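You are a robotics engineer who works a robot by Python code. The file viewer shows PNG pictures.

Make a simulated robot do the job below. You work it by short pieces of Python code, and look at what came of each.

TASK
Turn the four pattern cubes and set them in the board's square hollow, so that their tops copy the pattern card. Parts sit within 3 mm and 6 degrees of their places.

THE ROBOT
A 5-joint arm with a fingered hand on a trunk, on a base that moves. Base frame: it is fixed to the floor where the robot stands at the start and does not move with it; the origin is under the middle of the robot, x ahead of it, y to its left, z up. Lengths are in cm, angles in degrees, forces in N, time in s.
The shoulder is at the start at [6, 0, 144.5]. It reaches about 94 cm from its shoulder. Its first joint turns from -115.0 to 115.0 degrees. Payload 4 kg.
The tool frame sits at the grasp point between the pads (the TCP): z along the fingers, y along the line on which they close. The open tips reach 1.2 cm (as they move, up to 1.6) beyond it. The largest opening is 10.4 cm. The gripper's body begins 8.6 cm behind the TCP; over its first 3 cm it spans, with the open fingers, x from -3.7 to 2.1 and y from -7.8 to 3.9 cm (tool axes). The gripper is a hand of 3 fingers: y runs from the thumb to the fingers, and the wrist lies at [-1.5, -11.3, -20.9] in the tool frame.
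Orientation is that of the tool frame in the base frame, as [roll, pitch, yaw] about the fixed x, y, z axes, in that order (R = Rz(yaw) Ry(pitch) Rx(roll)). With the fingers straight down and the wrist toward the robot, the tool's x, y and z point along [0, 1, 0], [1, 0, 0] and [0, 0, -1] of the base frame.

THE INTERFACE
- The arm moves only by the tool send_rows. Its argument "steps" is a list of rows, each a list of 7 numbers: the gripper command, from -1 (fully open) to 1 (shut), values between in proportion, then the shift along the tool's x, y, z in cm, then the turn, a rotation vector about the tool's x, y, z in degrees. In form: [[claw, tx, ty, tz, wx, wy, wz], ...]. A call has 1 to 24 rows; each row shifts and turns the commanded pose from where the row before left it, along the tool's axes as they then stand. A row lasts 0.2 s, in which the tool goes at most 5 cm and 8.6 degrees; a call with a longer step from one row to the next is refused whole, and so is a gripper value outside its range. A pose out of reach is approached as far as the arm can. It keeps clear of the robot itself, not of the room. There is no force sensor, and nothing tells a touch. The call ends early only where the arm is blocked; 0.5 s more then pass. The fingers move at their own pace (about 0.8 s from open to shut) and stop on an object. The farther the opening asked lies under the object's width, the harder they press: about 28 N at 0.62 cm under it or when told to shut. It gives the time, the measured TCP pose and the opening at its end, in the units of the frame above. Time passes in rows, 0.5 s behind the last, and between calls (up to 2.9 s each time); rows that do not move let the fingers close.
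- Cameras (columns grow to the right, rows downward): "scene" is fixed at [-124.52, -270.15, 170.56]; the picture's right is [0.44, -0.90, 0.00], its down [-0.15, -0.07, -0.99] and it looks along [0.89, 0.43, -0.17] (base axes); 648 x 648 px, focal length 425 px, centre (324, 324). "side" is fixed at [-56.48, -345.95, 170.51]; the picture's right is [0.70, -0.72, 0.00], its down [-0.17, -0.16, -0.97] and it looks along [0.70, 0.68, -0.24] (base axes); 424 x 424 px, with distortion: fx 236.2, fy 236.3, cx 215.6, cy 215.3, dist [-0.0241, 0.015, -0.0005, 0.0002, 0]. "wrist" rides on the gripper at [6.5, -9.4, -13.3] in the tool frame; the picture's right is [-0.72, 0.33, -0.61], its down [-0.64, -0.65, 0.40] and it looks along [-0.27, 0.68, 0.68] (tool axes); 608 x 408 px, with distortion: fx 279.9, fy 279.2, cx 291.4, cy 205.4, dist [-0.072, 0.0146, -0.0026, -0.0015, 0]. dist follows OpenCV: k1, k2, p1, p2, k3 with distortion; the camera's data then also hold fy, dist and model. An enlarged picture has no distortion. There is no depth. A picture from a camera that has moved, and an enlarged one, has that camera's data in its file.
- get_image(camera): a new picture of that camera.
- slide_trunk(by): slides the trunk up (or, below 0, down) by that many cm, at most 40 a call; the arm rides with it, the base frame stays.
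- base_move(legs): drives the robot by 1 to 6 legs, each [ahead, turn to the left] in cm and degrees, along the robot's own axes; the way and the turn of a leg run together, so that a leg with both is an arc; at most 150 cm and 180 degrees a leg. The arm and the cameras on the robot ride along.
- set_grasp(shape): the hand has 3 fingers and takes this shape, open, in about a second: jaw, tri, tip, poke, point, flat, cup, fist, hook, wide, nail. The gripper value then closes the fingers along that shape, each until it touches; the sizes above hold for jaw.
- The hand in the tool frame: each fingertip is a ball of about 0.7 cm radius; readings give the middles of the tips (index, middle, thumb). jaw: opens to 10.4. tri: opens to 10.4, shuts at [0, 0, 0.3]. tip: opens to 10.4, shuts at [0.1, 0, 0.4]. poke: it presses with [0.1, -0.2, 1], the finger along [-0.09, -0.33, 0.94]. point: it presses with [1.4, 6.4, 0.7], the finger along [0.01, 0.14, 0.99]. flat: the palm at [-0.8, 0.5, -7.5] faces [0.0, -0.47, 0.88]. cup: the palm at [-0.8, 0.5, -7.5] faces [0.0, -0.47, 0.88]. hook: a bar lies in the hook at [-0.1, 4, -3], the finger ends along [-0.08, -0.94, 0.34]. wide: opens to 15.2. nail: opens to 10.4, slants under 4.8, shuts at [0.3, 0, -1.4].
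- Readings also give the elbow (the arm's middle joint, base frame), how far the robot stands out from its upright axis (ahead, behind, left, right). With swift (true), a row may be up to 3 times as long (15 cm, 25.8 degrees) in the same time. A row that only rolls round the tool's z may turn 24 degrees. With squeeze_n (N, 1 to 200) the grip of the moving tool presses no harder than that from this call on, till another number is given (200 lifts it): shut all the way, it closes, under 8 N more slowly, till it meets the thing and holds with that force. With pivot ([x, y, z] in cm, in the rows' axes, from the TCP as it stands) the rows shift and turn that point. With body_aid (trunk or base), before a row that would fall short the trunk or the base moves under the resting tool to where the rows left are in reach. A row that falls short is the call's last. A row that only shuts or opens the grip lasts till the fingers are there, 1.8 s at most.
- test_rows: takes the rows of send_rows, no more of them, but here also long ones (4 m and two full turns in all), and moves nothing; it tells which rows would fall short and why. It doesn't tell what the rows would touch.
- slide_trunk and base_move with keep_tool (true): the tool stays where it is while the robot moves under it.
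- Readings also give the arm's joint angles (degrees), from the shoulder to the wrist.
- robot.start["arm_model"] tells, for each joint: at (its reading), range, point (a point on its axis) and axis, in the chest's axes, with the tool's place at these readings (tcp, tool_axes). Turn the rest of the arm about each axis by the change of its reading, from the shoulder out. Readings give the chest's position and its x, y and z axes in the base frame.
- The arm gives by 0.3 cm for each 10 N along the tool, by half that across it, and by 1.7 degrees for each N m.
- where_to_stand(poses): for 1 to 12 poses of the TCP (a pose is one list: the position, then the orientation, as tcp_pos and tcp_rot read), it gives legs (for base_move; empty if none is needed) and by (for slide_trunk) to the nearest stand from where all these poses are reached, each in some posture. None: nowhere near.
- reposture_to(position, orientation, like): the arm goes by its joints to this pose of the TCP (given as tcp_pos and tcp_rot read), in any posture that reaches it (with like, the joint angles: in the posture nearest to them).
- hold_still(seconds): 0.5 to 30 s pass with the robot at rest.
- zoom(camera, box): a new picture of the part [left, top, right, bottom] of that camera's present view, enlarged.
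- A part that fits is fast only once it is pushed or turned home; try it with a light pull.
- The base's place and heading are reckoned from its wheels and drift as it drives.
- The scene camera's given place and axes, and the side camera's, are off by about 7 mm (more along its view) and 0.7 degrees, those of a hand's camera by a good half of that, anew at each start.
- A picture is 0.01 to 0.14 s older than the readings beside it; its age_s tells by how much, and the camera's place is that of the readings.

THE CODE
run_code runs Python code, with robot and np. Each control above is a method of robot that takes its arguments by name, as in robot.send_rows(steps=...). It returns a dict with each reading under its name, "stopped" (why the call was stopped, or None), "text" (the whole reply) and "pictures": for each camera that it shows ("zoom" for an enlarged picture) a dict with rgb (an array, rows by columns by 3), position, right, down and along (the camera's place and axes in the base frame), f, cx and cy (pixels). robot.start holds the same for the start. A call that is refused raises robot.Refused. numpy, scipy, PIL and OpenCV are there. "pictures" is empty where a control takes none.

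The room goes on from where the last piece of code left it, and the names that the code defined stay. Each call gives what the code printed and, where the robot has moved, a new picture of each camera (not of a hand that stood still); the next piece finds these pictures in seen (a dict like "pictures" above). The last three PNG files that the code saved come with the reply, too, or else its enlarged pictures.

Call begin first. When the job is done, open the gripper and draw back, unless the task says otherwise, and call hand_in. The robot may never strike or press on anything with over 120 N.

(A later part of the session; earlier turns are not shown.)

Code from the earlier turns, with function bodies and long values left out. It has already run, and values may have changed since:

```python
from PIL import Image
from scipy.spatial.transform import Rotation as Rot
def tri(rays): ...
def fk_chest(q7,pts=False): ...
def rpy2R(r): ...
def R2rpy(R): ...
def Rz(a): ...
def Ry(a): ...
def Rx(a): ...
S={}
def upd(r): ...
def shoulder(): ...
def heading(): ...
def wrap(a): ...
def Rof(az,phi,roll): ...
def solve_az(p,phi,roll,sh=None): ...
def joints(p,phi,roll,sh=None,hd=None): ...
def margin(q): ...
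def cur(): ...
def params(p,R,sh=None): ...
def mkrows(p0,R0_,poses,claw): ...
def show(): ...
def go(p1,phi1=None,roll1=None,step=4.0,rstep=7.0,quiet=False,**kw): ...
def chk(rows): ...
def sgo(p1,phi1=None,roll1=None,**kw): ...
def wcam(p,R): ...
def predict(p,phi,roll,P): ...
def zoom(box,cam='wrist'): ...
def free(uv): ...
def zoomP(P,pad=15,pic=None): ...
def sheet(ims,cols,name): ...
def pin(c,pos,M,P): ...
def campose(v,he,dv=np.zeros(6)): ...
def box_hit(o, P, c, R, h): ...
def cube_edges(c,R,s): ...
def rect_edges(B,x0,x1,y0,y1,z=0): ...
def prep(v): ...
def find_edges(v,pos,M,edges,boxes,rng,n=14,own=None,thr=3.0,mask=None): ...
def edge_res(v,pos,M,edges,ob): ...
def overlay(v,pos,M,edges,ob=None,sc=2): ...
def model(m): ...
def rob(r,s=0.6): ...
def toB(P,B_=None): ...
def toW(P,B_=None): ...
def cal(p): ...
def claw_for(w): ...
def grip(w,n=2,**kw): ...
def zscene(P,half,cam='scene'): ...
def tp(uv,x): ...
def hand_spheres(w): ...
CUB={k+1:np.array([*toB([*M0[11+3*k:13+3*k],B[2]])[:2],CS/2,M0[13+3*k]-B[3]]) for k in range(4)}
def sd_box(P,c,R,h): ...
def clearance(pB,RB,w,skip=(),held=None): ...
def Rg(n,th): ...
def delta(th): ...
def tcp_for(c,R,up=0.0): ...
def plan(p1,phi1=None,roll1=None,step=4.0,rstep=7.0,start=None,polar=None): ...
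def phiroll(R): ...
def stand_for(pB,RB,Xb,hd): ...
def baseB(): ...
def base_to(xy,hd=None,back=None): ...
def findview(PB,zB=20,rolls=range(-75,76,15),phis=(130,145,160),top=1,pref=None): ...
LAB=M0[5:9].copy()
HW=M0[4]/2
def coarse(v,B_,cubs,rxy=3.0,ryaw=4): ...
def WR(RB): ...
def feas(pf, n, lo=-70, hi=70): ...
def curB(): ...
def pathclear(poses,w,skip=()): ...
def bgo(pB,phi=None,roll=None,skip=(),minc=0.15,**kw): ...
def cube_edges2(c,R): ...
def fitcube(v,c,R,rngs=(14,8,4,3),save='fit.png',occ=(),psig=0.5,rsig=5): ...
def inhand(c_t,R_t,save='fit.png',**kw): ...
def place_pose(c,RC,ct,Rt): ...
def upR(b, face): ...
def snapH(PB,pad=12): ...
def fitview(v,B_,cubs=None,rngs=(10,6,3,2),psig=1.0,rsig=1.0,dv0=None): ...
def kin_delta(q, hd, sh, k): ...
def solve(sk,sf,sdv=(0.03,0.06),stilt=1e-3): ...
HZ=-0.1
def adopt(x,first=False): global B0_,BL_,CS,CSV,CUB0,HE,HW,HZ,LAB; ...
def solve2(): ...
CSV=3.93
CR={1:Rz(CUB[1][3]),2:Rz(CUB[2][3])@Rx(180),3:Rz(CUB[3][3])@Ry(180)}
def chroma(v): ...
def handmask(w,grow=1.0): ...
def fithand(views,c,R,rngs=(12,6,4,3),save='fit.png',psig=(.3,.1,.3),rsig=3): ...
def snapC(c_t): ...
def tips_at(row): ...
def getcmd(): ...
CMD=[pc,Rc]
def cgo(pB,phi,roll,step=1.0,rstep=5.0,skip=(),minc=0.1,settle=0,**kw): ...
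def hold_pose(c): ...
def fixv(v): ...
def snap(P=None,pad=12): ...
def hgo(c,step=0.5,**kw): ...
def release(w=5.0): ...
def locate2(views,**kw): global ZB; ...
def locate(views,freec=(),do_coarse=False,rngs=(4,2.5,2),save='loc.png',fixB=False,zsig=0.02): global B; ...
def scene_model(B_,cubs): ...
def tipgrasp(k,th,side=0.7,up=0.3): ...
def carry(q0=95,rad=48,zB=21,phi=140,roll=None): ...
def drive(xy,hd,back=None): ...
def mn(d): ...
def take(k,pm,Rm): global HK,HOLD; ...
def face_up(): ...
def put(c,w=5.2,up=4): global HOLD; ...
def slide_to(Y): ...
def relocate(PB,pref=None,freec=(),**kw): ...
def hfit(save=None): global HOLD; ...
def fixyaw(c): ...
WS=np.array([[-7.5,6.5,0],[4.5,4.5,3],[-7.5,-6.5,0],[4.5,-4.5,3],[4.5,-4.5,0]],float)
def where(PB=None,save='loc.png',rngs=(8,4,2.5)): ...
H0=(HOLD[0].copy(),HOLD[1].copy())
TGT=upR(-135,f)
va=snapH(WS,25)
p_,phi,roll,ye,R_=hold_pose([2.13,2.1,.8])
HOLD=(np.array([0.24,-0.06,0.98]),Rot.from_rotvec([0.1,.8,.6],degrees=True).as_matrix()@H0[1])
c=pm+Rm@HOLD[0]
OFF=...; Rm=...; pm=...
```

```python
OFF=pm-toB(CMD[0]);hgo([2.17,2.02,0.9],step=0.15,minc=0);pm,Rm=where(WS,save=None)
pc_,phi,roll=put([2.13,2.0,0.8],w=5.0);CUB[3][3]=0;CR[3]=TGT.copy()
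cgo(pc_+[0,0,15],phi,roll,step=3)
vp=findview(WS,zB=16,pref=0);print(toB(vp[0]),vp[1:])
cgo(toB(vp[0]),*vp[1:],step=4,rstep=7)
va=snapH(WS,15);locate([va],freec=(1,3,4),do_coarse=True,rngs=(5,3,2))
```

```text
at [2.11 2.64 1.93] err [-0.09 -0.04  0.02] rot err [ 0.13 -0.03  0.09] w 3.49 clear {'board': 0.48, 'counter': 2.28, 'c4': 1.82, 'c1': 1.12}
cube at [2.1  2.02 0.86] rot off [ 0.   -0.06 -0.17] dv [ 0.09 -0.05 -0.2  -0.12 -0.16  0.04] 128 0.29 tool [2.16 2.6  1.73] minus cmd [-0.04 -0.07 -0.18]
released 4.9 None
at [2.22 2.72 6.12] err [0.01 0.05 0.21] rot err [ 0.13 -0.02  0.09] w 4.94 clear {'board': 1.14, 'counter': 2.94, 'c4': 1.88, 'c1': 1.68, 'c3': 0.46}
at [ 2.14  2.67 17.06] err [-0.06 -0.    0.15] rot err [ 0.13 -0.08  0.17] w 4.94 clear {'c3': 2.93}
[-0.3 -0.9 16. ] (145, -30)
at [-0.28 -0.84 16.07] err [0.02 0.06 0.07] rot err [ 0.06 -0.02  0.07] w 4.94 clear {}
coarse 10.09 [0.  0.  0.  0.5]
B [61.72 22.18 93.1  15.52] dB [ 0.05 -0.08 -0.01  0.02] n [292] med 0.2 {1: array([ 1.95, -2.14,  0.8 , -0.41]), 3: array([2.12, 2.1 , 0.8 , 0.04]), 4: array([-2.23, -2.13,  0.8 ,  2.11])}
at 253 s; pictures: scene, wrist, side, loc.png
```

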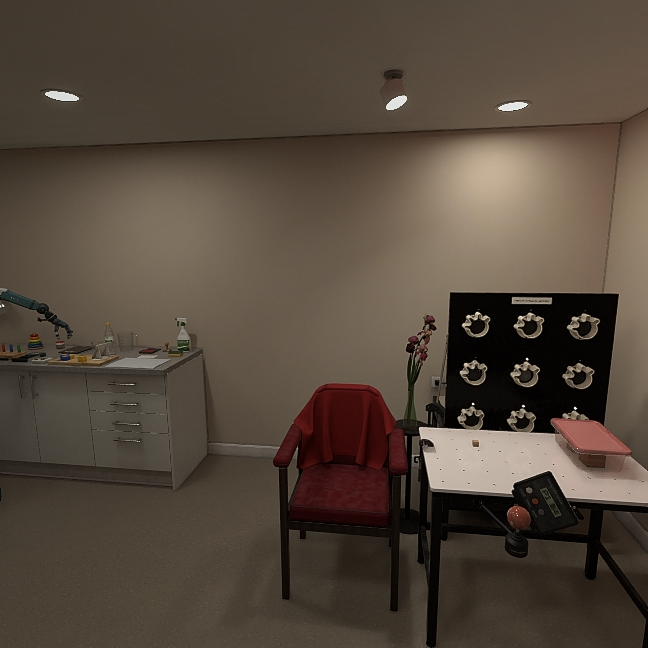

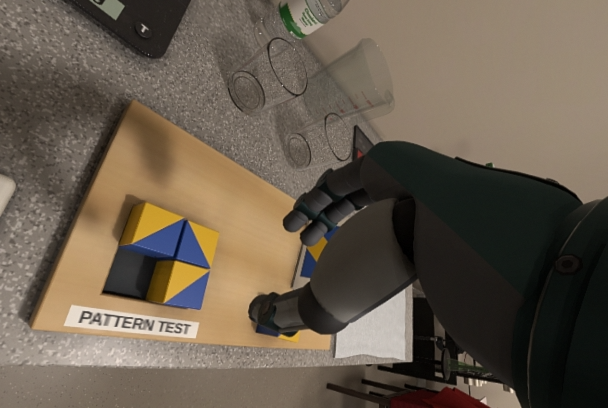

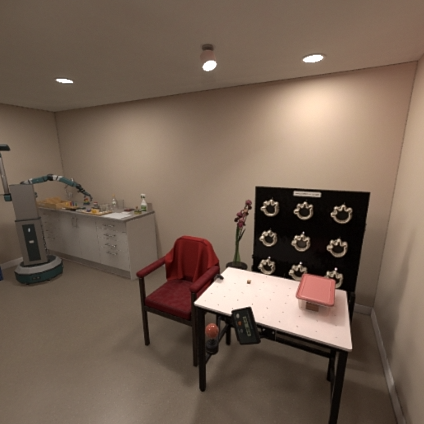

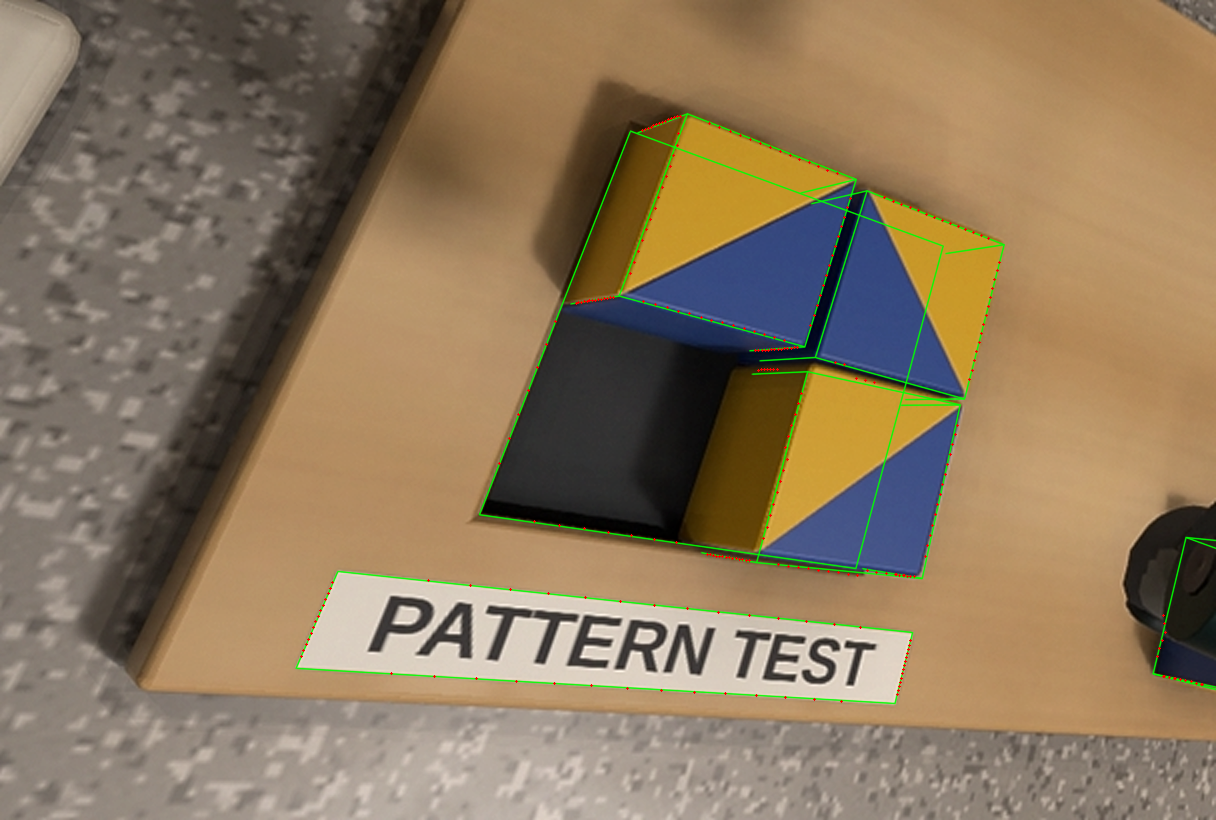

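```python
CUB[4]=np.array([-2.14,-2.14,.8,0]);CR[4]=upR(-135,1)
def scene_model(B_,cubs):
    E=rect_edges(B_,-HW,HW,-HW,HW,HZ)+rect_edges(B_,*LAB,0.02);own=[-1]*8;boxes=[]
    for i,(k,c) in enumerate(cubs.items()):
        cw=toW(c[:3],B_);R=Rz(c[3]+B_[3]);boxes.append((cw,R,CSV));e=cube_edges(cw,R,CSV)
        if c[2]<1.5:
            up=lambda P:np.array([P[0],P[1],max(P[2],B_[2]+.3)]);e=[(up(a),up(b)) for a,b in e if max(a[2],b[2])>B_[2]]
        s=DG[k];e=e+[(cw+R@[2,2*s,2],cw+R@[-2,-2*s,2])]*2
        E+=e;own+=[i]*len(e)
    return E,boxes,own
DG={1:1,2:-1,3:-1,4:-1}
locate([va],freec=(1,3,4),rngs=(3,2),save=None)
n=CUB[2][3];pf=lambda R:np.array([*CUB[2][:2],4.0])-R@np.array([-0.15,0,-0.1]);RB=Rg(n,0);print(pf(RB),clearance(pf(RB),RB,5.4))
xy=stand_for(pf(RB),RB,-55,90);print(xy)
cgo(np.array([-3,0,22.]),143,0,step=4,rstep=7)
carry(95,53,22,143,0);drive(xy,90)
relocate(np.array([[-7.5,7,0],[5,5,3],[-7.5,-19,2],[-1,-19,4]],float),0,freec=(2,))
```

```text
B [61.72 22.18 93.1  15.52] dB [ 0.  0. -0. -0.] n [372] med 0.17 {1: array([ 1.96, -2.16,  0.8 , -0.14]), 3: array([ 2.12,  2.11,  0.8 , -0.  ]), 4: array([-2.16, -2.1 ,  0.8 , -0.08])}
[ -4.06 -16.39   3.9 ] {'board': 2.81, 'card': 2.25, 'c2': 0.78}
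[-55.  -18.8]
at [-3.02  0.07 22.01] err [-0.02  0.07  0.01] rot err [-0.4   0.37  0.1 ] w 4.94 clear {}
at [-11.52  20.3   22.  ] err [ 0.01 -0.07  0.  ] rot err [-0.3  -0.17  0.13] w 4.95 clear {}
legs [[  0.    37.18]
 [-70.6    0.  ]
 [  0.     0.83]]
None (array([-55.5 , -17.36]), np.float64(89.10215137319676)) [12.95, -9.58, 104.8]
t 262.0 tcp [ 63.54   5.48 115.28] rpy [-180.0, 0.0, 98.1] az,phi,roll,oop [  8.26 143.     0.13  -0.1 ] w 4.95 q [96.4, 26.6, 0.0, 119.2, 0.0, -2.8, 0.1] chest [12.89, -9.4, 134.58] hd 104.63 stopped None
[ -2.75 -10.5   20.  ] (145, -30)
at [ -2.7  -10.63  20.01] err [ 0.05 -0.13  0.01] rot err [ 0.1  -0.04 -0.08] w 4.95 clear {}
coarse 12.23 [-0.24  0.84  0.   -0.5 ]
B [61.5  23.04 93.08 15.12] dB [-0.22  0.85 -0.02 -0.4 ] n [500] med 0.16 {2: array([ -4.15, -16.53,   2.  ,  -6.32])}
at 264 s; pictures: scene, wrist, side, loc.png
```

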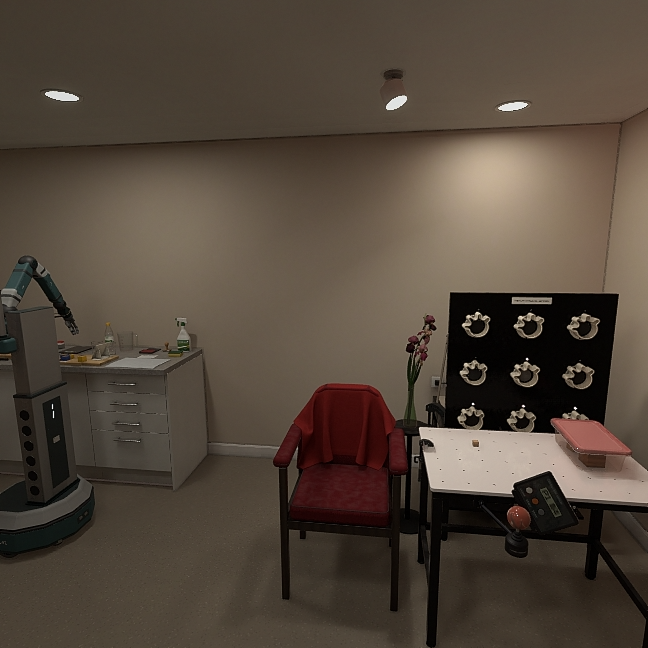

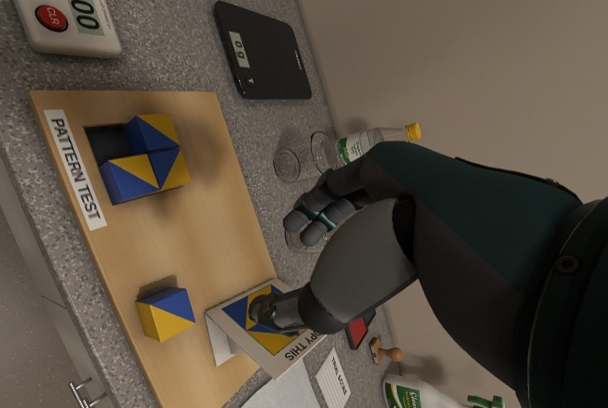

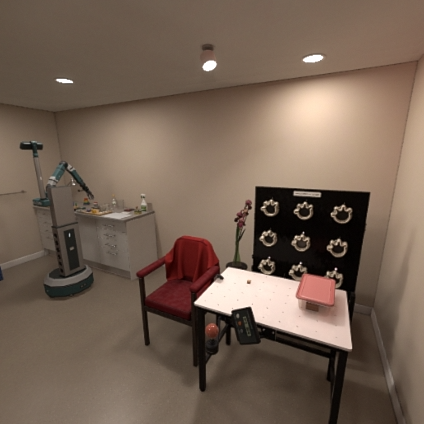

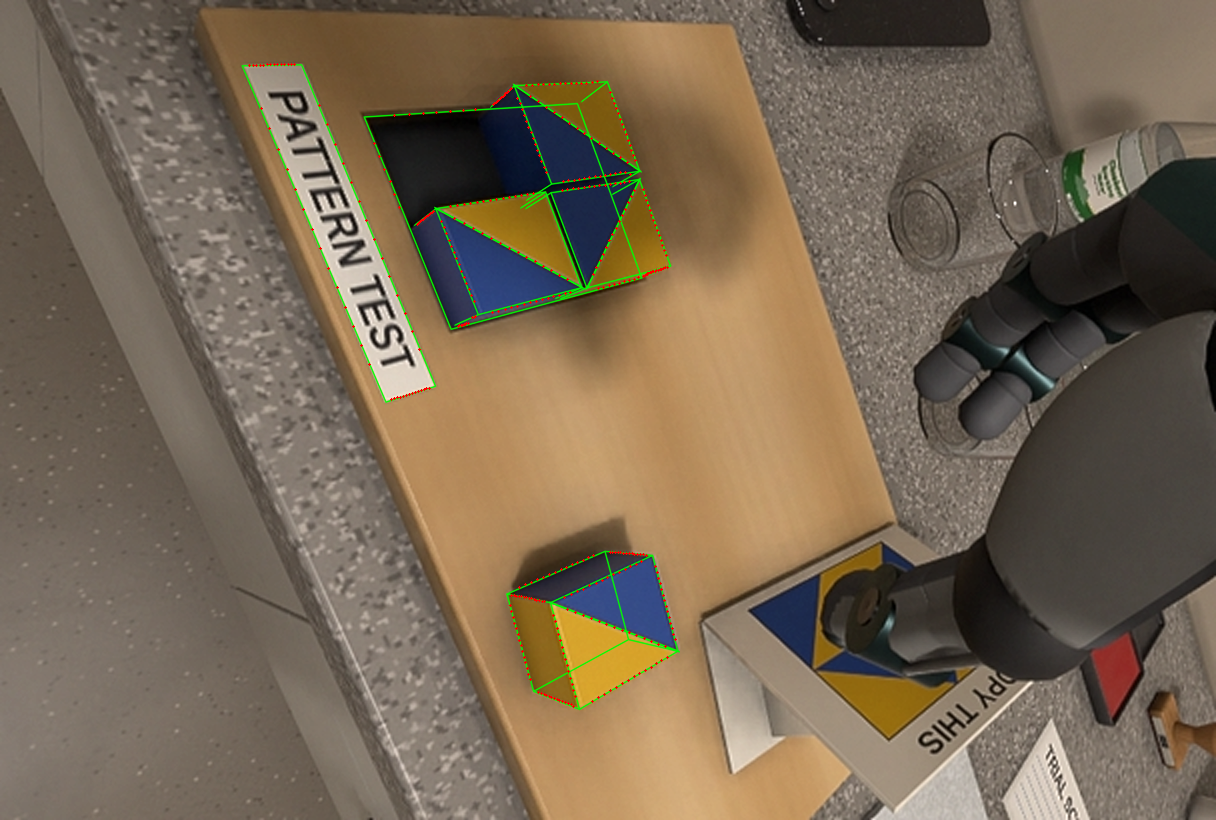

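```python
grip(5.4)
n=CUB[2][3];CR[2]=upR(n+45,1)
pf=lambda R:np.array([*CUB[2][:2],4.0])-R@np.array([-0.15,0,-0.12])
th,RB,pg,phi,roll=feas(pf,n);print(th,pg,phi,roll,clearance(pg,RB,5.4),joints(toW(pg),phi,roll))
cgo(pg+[0,0,12],phi,roll,step=3,rstep=7);cgo(pg+[0,0,3],phi,roll,step=2)
WB4=np.array([[-7,0,0],[4,-4,3],[-7,-19,0],[-2,-19,4]],float)
pm,Rm=where(WB4,save='loc2.png');OFF=pm-toB(CMD[0])
if np.abs(OFF).max()<0.3:
    cgo(pg-OFF,phi,roll,step=0.6);pm,Rm=where(WB4);print(pm-pg)
    c_t=Rm.T@(CUB[2][:3]-pm);h=snapC(c_t);fithand([h],c_t,Rm.T@CR[2],rsig=1,psig=(.15,.15,.15))
```

```text
grip 5.4 -> 5.31 [[0.64, 3.34, 0.37], [-1.16, 3.39, 0.43], [0.01, -3.5, 0.34]] None
0.3145844516591907 [ -4.13 -16.38   3.88] 142.99736972776228 0.522698934512562 {'board': 2.79, 'card': 2.18, 'c2': 0.78} [ 95.37  53.15   0.   115.72   0.   -25.87   0.52]
at [ -4.13 -16.32  15.94] err [0.   0.05 0.06] rot err [-0.1   0.3  -0.12] w 5.32 clear {}
at [ -4.1  -16.31   6.75] err [ 0.03  0.06 -0.13] rot err [-0.1   0.2  -0.17] w 5.32 clear {'card': 2.82, 'c2': 2.19}
dv [ 0.07 -0.08 -0.09 -0.07  0.05  0.06] 341 0.23 tool [ -4.25 -16.47   6.77] minus cmd [-0.12 -0.09 -0.11]
at [ -3.98 -16.23   3.95] err [ 0.03  0.06 -0.04] rot err [-0.    0.21 -0.05] w 5.32 clear {'card': 2.3, 'c2': 0.63, 'board': 2.91}
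dv [-0.03 -0.06 -0.08 -0.01 -0.03  0.04] 314 0.26 tool [ -4.18 -16.28   3.89] minus cmd [-0.16  0.   -0.11]
[-0.04  0.09  0.  ]
hand fit d [ 0.03 -0.03 -0.03 -0.88 -0.86  0.07] c [-0.22  0.02  1.85] n [173] med 0.26
at 269 s; pictures: scene, wrist, side, loc2.png, loc.png, fit.png
```

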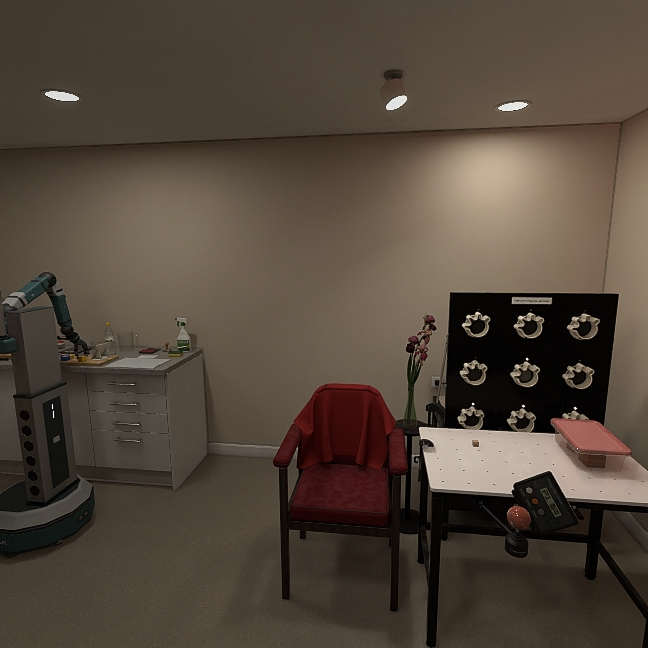

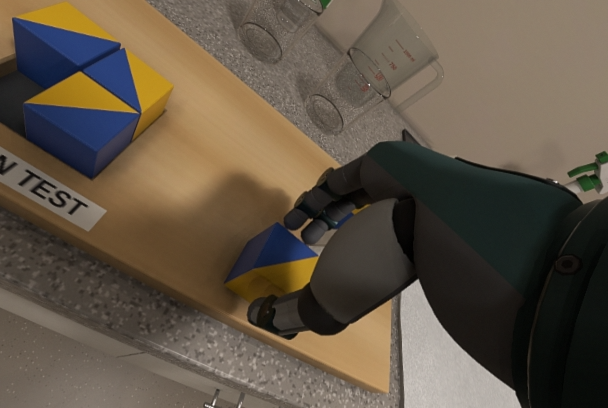

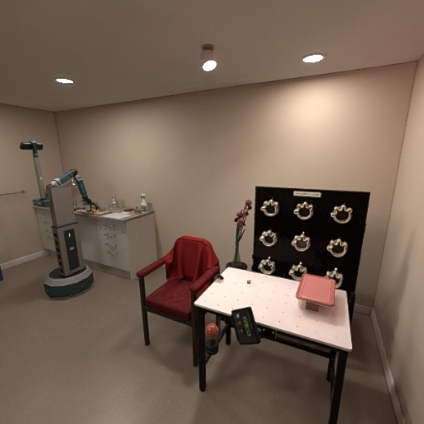

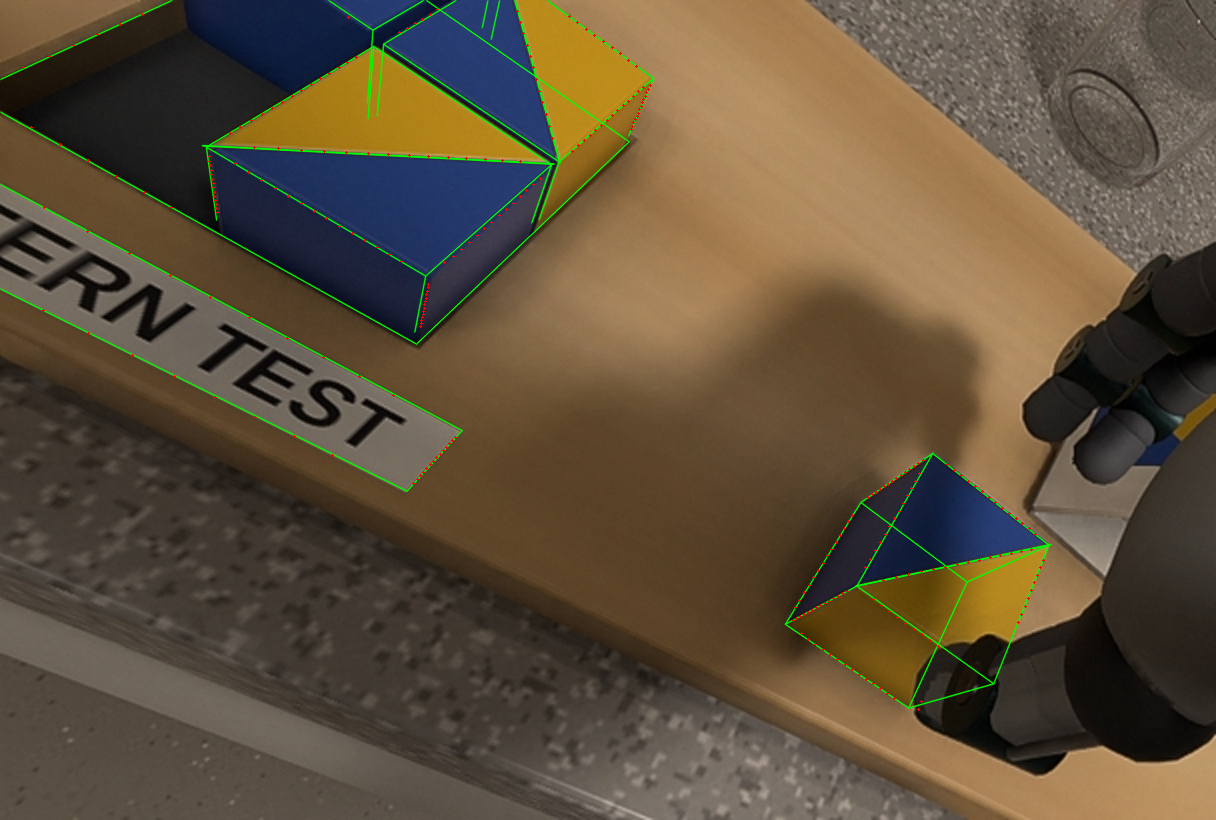

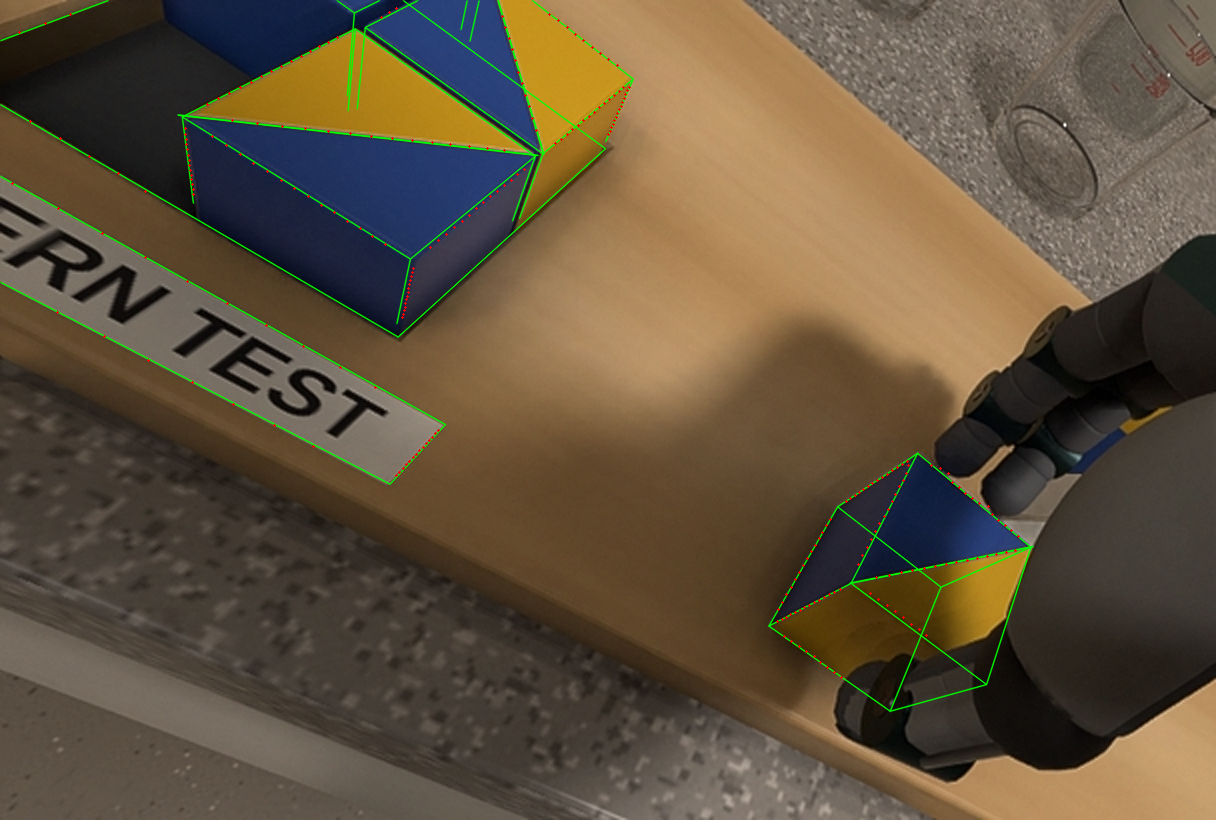

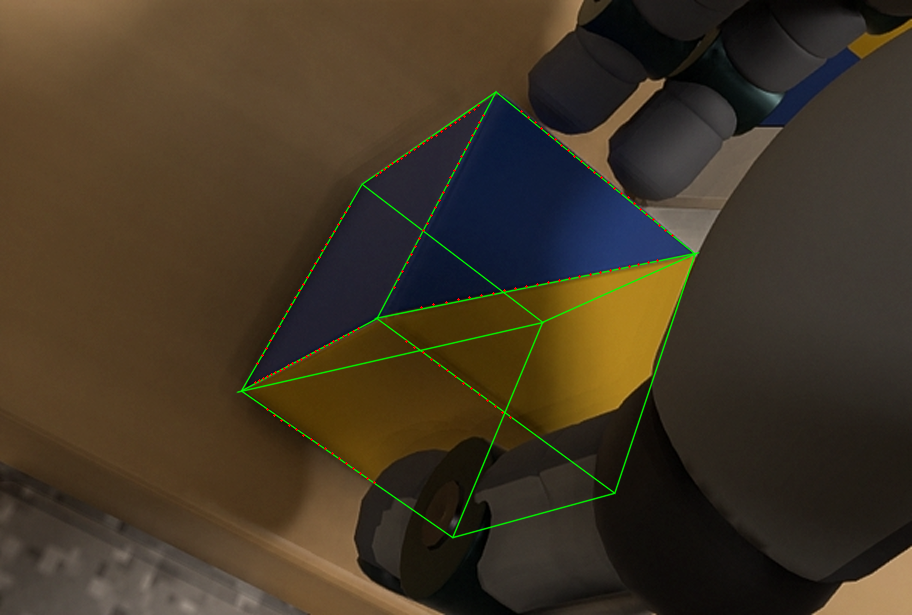

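```python
c_t=Rm.T@(CUB[2][:3]-pm);R_t=Rm.T@CR[2];print(c_t)
grip(0,2,squeeze_n=11);CUB.pop(2);HK=2
pc_=toB(CMD[0]);cgo(pc_+[0,0,1],phi,roll,step=0.4)
HOLD=(c_t,R_t);H0=(c_t.copy(),R_t.copy());hfit()
upd(robot.hold_still(seconds=3));hfit('fit.png');print(S['gripper_width'])
```

```text
[-0.25  0.05  1.88]
grip 0 -> 3.68 [[0.61, 2.42, 0.42], [-1.14, 2.45, 0.29], [0.02, -2.63, 0.25]] None
at [ -3.95 -16.28   4.97] err [ 0.06  0.01 -0.02] rot err [-0.    0.16 -0.01] w 3.61 clear {'card': 2.37}
hand fit d [ 0.04 -0.18 -0.12  0.78 -0.56 -0.32] c [-0.21 -0.13  1.76] n [173] med 0.27
   since ref [ 0.04 -0.18 -0.12] [ 0.78 -0.56 -0.32] 271.5 [[0.61, 2.42, 0.42], [-1.13, 2.48, 0.45], [0.02, -2.63, 0.25]]
hand fit d [ 0.01 -0.01 -0.02 -0.16 -0.07 -0.02] c [-0.2  -0.14  1.75] n [174] med 0.28
   since ref [ 0.05 -0.19 -0.14] [ 0.62 -0.63 -0.34] 274.5 [[0.61, 2.42, 0.42], [-1.13, 2.48, 0.45], [0.02, -2.63, 0.25]]
3.61
at 274 s; pictures: scene, wrist, side, fit.png
```

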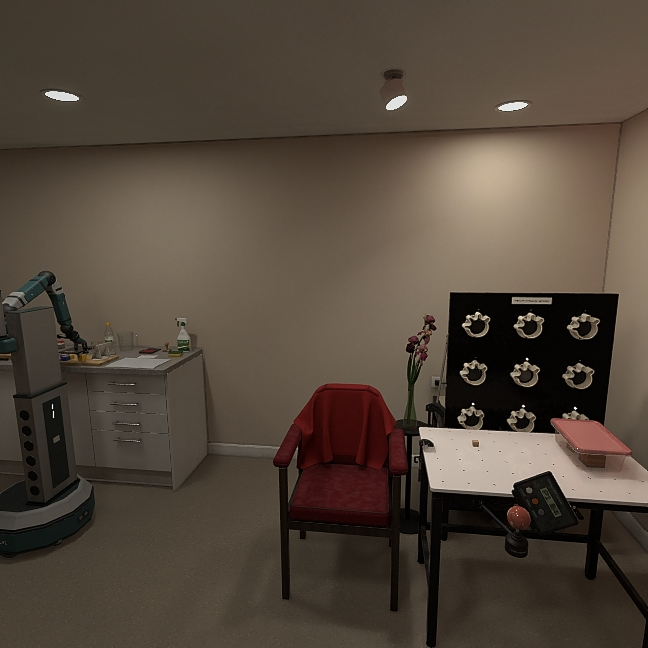

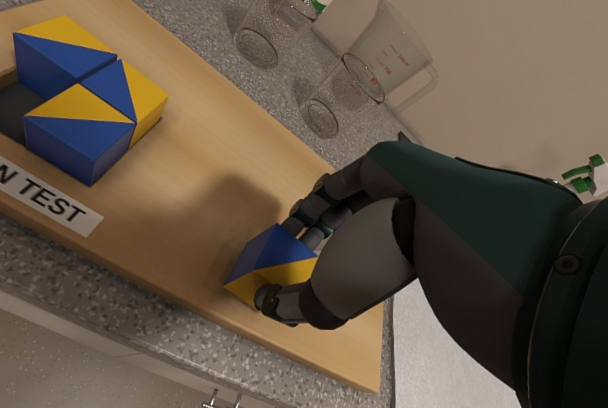

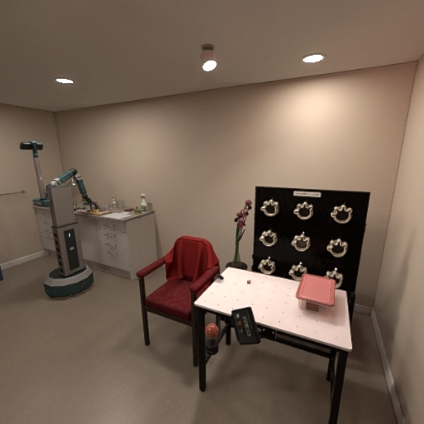

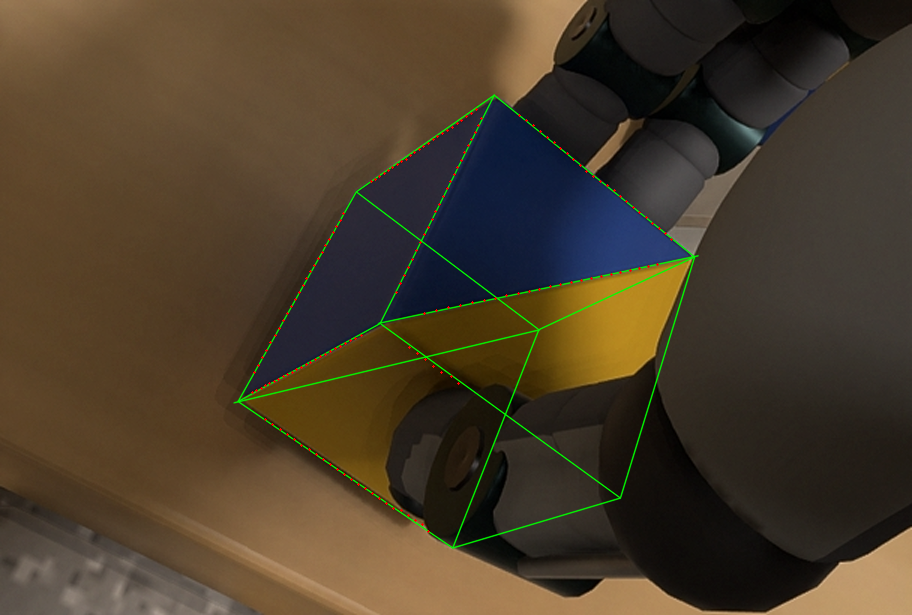

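```python
TGT=upR(45,1);cgo(pc_+[0,0,6.5],phi,roll,step=1.2)
D=fixyaw([-2,2,2.3]);print(D)
r=upd(robot.base_move(legs=[[D,0]]));CMD[:]=getcmd();print(r['stopped'],baseB())
va=snapH(WS,20);locate([va],do_coarse=True,save='loc2.png');hfit()
p_,phi,roll,ye,R_=hold_pose([-2,2,2.3]);print(p_,phi,roll,'yaw err',ye,clearance(p_,R_,3.6),joints(toW(p_),phi,roll),fixyaw([-2,2,2.3]))
```

```text
at [ -4.21 -16.34  10.49] err [-0.2  -0.06 -0.  ] rot err [-0.    0.06  0.06] w 3.61 clear {'card': 2.69}
12.422639910777146
None (array([-55.28,  -6.14]), np.float64(89.38275544079818))
coarse 10.15 [ 0.12 -0.24  0.   -0.5 ]
B [61.62 22.83 93.11 15.03] dB [ 0.12 -0.21  0.02 -0.09] n [286] med 0.24 {}
hand fit d [-0.02  0.06  0.05 -0.85  0.12 -0.28] c [-0.22 -0.08  1.8 ] n [161] med 0.33
   since ref [ 0.03 -0.13 -0.09] [-0.23 -0.51 -0.61] 277.4 [[0.61, 2.42, 0.42], [-1.13, 2.48, 0.45], [0.02, -2.63, 0.25]]
[-1.91  2.19  4.1 ] 143.12850311861283 1.4298082448363607 yaw err 0.17443178967908654 {'c4': 0.99, 'c1': 0.82, 'c3': 0.21} [ 88.85  53.94   0.   111.76   0.   -22.58   1.43] 0.16216804500749296
at 277 s; pictures: scene, wrist, side, loc2.png
```

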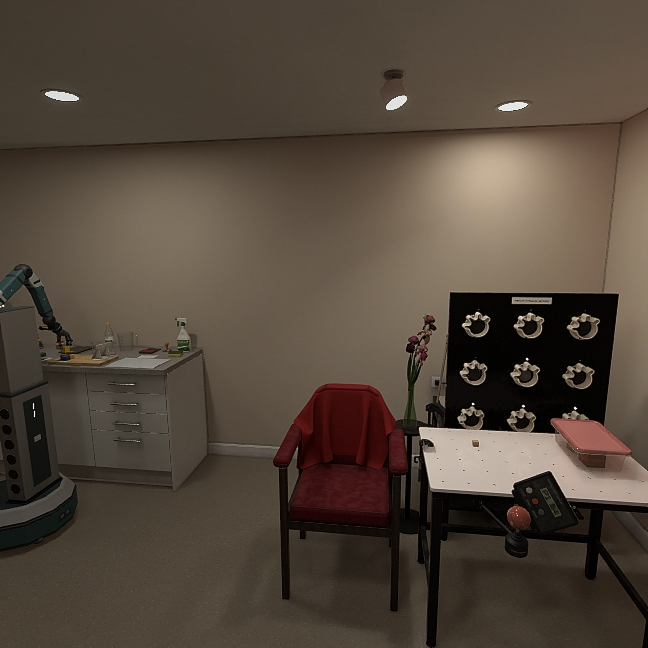

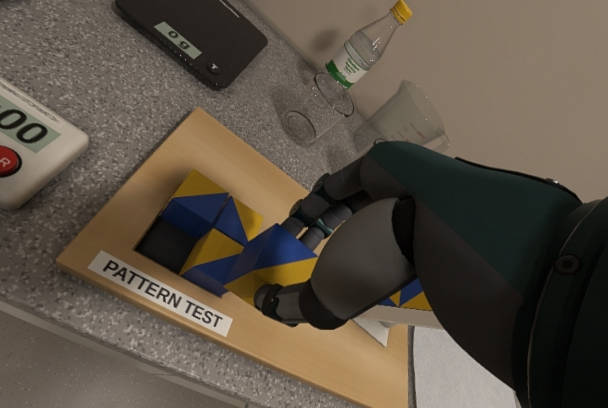

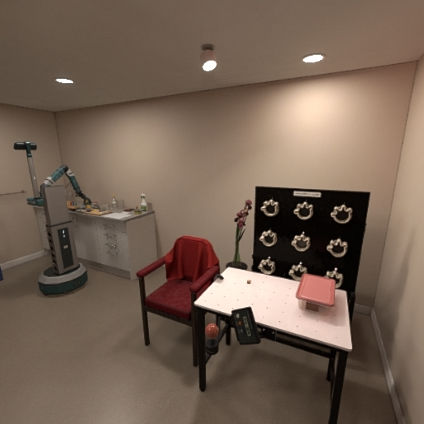

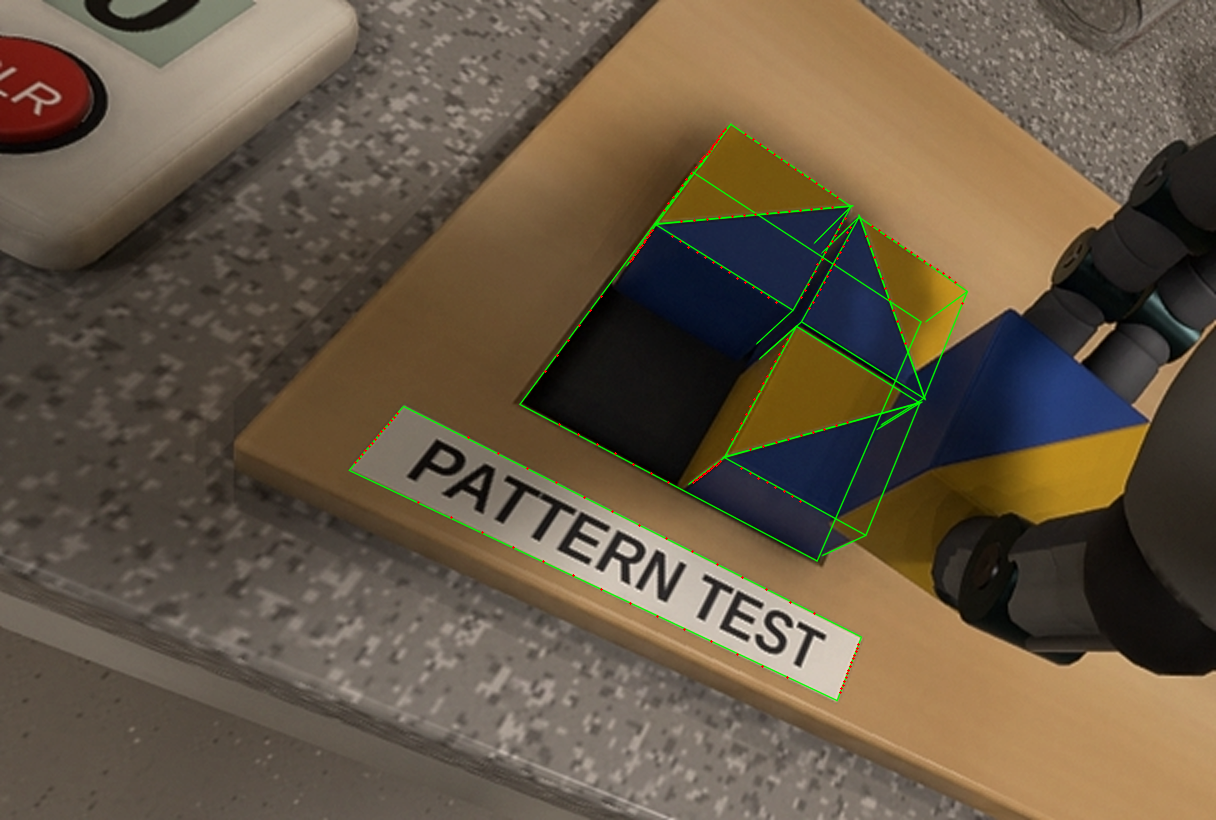

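```python
OFF=np.zeros(3);hgo([-2.35,2.35,8],step=1.2);hgo([-2.35,2.35,5.5],step=0.8)
hfit();pm,Rm=where(WS,save='loc2.png');OFF=pm-toB(CMD[0])
if np.abs(OFF).max()<0.35:
    hgo([-2.28,2.28,2.65],step=0.5);hfit('fit.png');pm,Rm=where(WS)
```

```text
at [-2.31  2.51  9.68] err [-0.04 -0.03 -0.12] rot err [-0.04  0.2   0.15] w 3.62 clear {}
at [-2.24  2.55  7.31] err [0.03 0.01 0.01] rot err [0.06 0.24 0.12] w 3.62 clear {}
hand fit d [-0.   -0.09 -0.08  0.33 -1.11  0.26] c [-0.22 -0.17  1.71] n [174] med 0.36
   since ref [ 0.03 -0.22 -0.17] [ 0.1  -1.61 -0.36] 280.3 [[0.51, 2.37, 0.37], [-1.0, 2.45, 0.31], [0.02, -2.63, 0.25]]
cube at [-2.51  2.42  5.51] rot off [-0.99  0.19  0.3 ] dv [-0.08  0.17 -0.03  0.08 -0.09 -0.05] 133 0.29 tool [-2.34  2.61  7.23] minus cmd [-0.08  0.07 -0.07]
at [-2.02  2.39  4.42] err [ 0.02  0.02 -0.02] rot err [-0.   -0.05 -0.04] w 3.62 clear {'c3': 0.54, 'c4': 1.22, 'c1': 1.14}
hand fit d [ 0.02 -0.03 -0.04  0.02  0.16 -0.13] c [-0.2  -0.19  1.68] n [174] med 0.21
   since ref [ 0.05 -0.24 -0.21] [ 0.12 -1.46 -0.49] 281.9 [[0.51, 2.37, 0.37], [-1.0, 2.45, 0.31], [0.02, -2.63, 0.25]]
cube at [-2.2   2.25  2.7 ] rot off [ 0.19 -0.07 -1.12] dv [ 0.02 -0.03  0.07  0.08 -0.08 -0.09] 105 0.22 tool [-2.01  2.38  4.38] minus cmd [ 0.03  0.02 -0.06]
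at 282 s; pictures: scene, wrist, side, loc2.png, fit.png, loc.png
```

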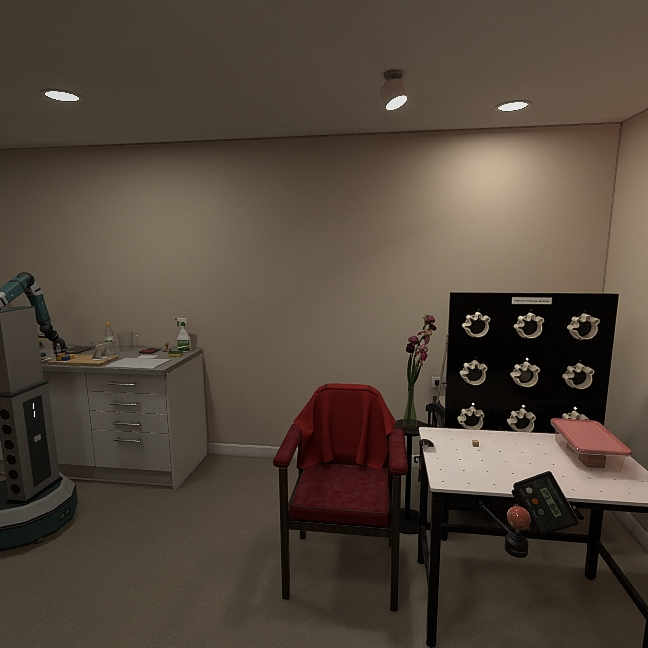

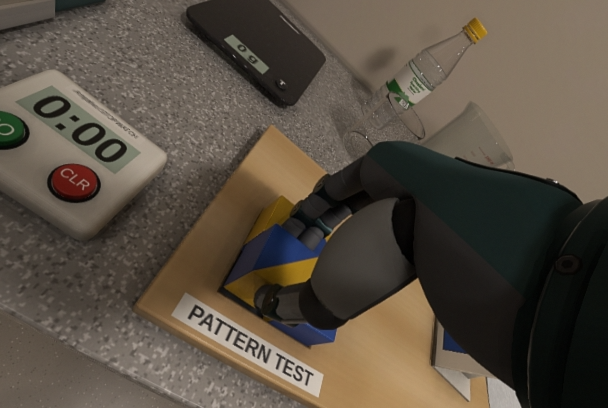

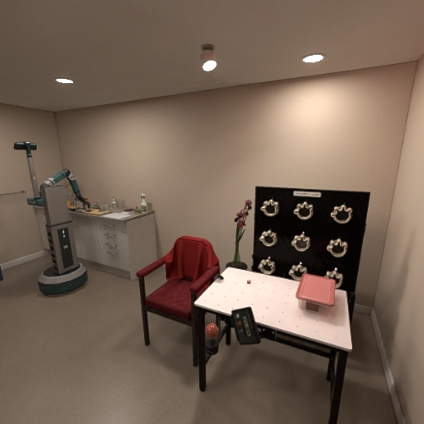

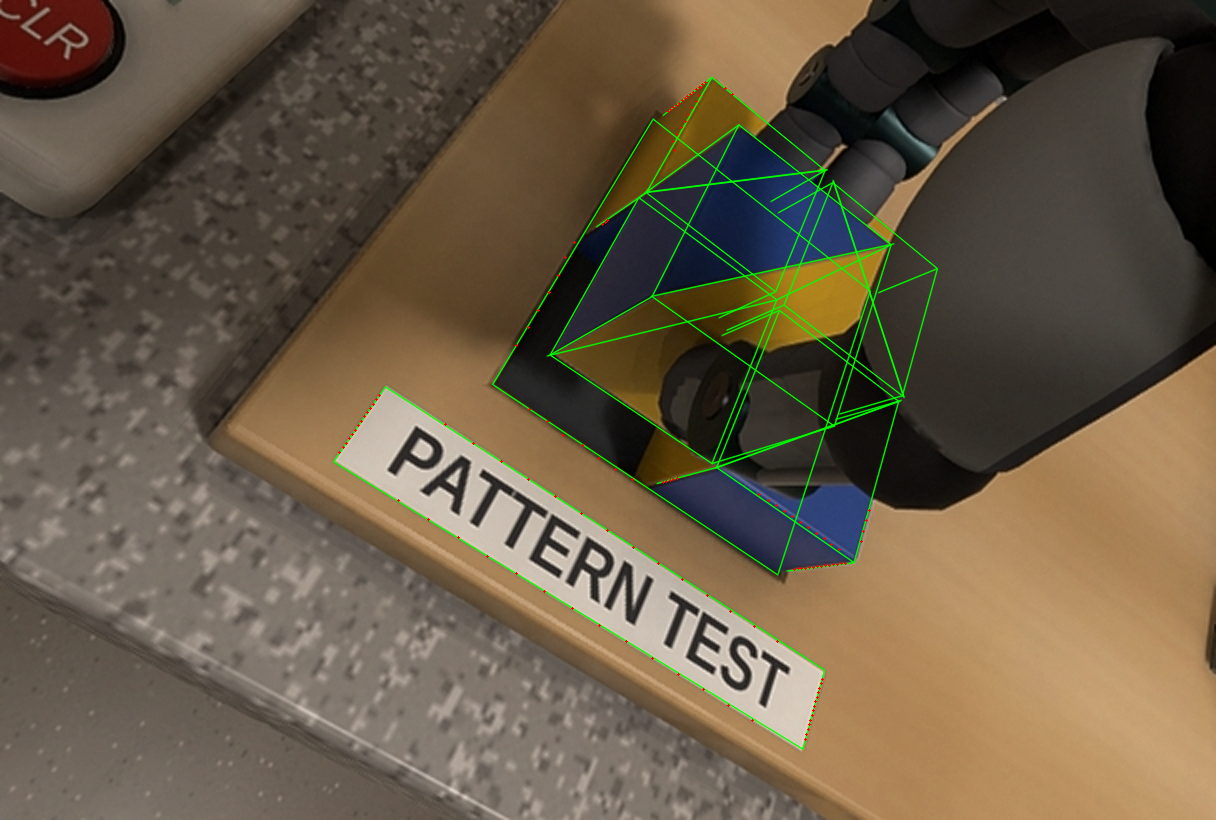

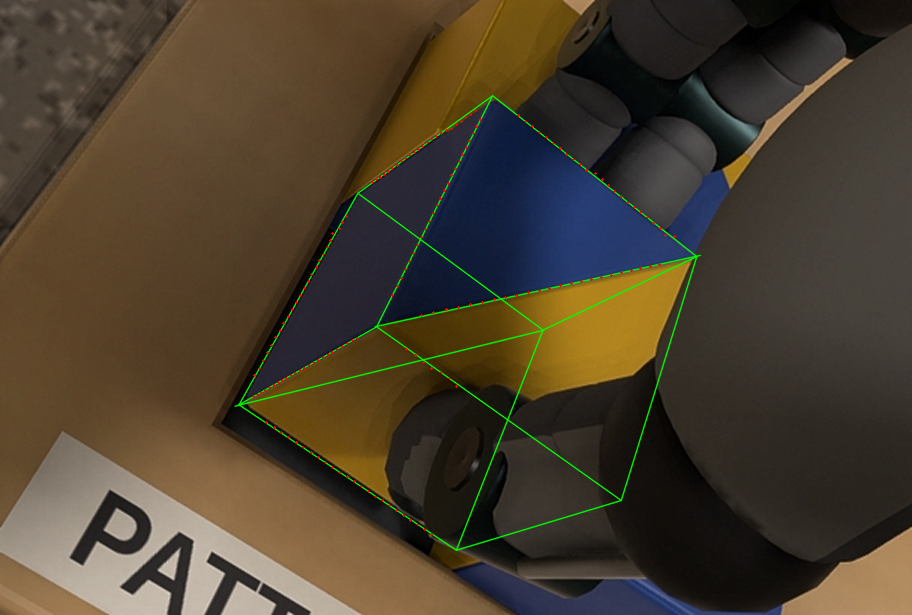

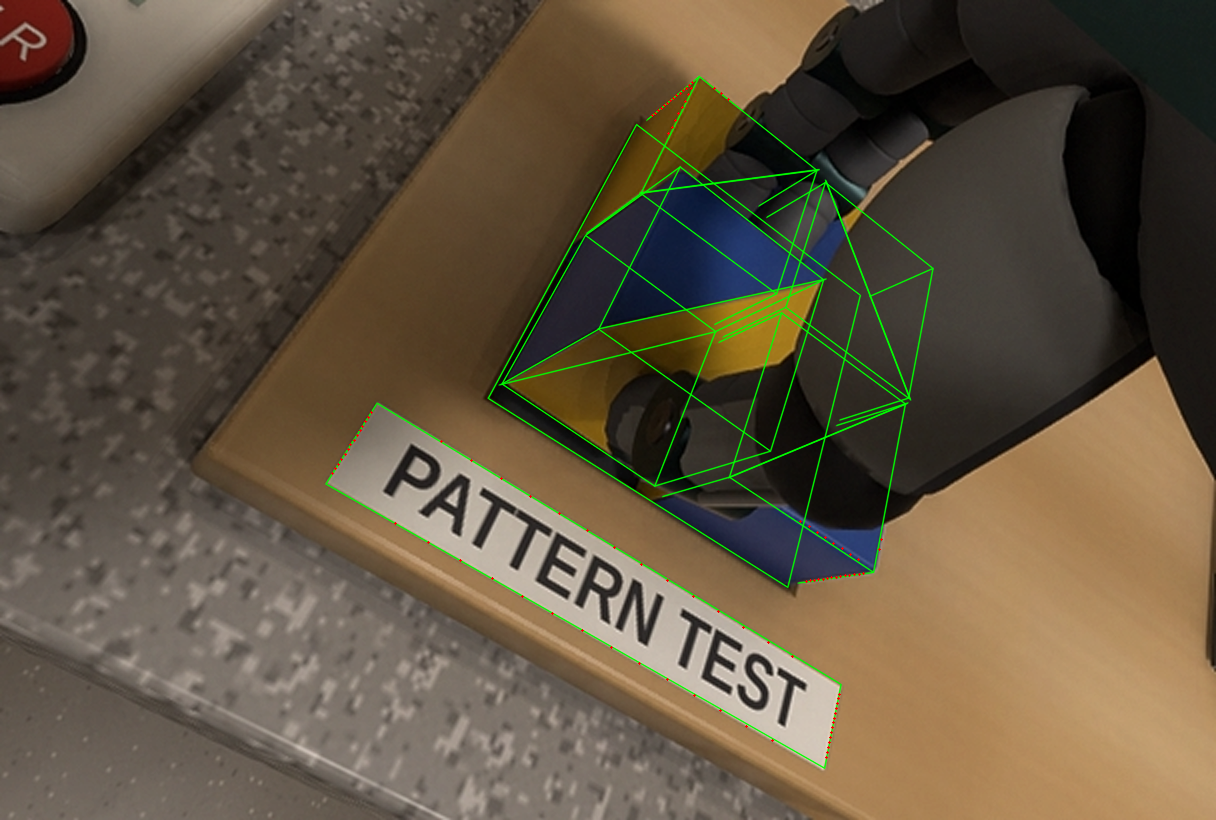

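```python
HOLD=(np.array([-0.23,-0.11,1.78]),Rot.from_rotvec([0.1,-1.0,-.4],degrees=True).as_matrix()@H0[1])
OFF=pm-toB(CMD[0]);hgo([-1.99,1.98,2.45],step=0.15,minc=0);pm,Rm=where(WS,save=None);OFF=pm-toB(CMD[0])
hgo([-1.99,1.98,2.2],step=0.12,minc=-0.05);pm,Rm=where(WS)
h=snapC(HOLD[0]);Image.fromarray(np.clip(h['zoom']['rgb']*1.5,0,255).astype(np.uint8)).save('z.png')
```

```text
at [-2.01  2.02  4.29] err [-0.11 -0.12  0.  ] rot err [-0.01  0.05  0.02] w 3.62 clear {'c4': 1.07, 'c1': 0.9, 'c3': 0.4}
cube at [-2.09  1.99  2.41] rot off [ 0.11 -0.07 -0.74] dv [ 0.04  0.05  0.02  0.09 -0.08 -0.06] 107 0.22 tool [-1.99  2.17  4.19] minus cmd [-0.08  0.02 -0.1 ]
at [-1.87  2.26  4.09] err [-0.06  0.12  0.01] rot err [-0.01  0.21 -0.09] w 3.62 clear {'c4': 1.0, 'c1': 0.76, 'c3': 0.2, 'board': 3.0}
cube at [-1.98  2.03  2.27] rot off [ 0.1  -0.05 -0.74] dv [ 0.11  0.05  0.09  0.11 -0.09  0.  ] 106 0.24 tool [-1.87  2.21  4.05] minus cmd [-0.07  0.07 -0.03]
at 284 s; pictures: scene, wrist, side, loc.png, z.png
```

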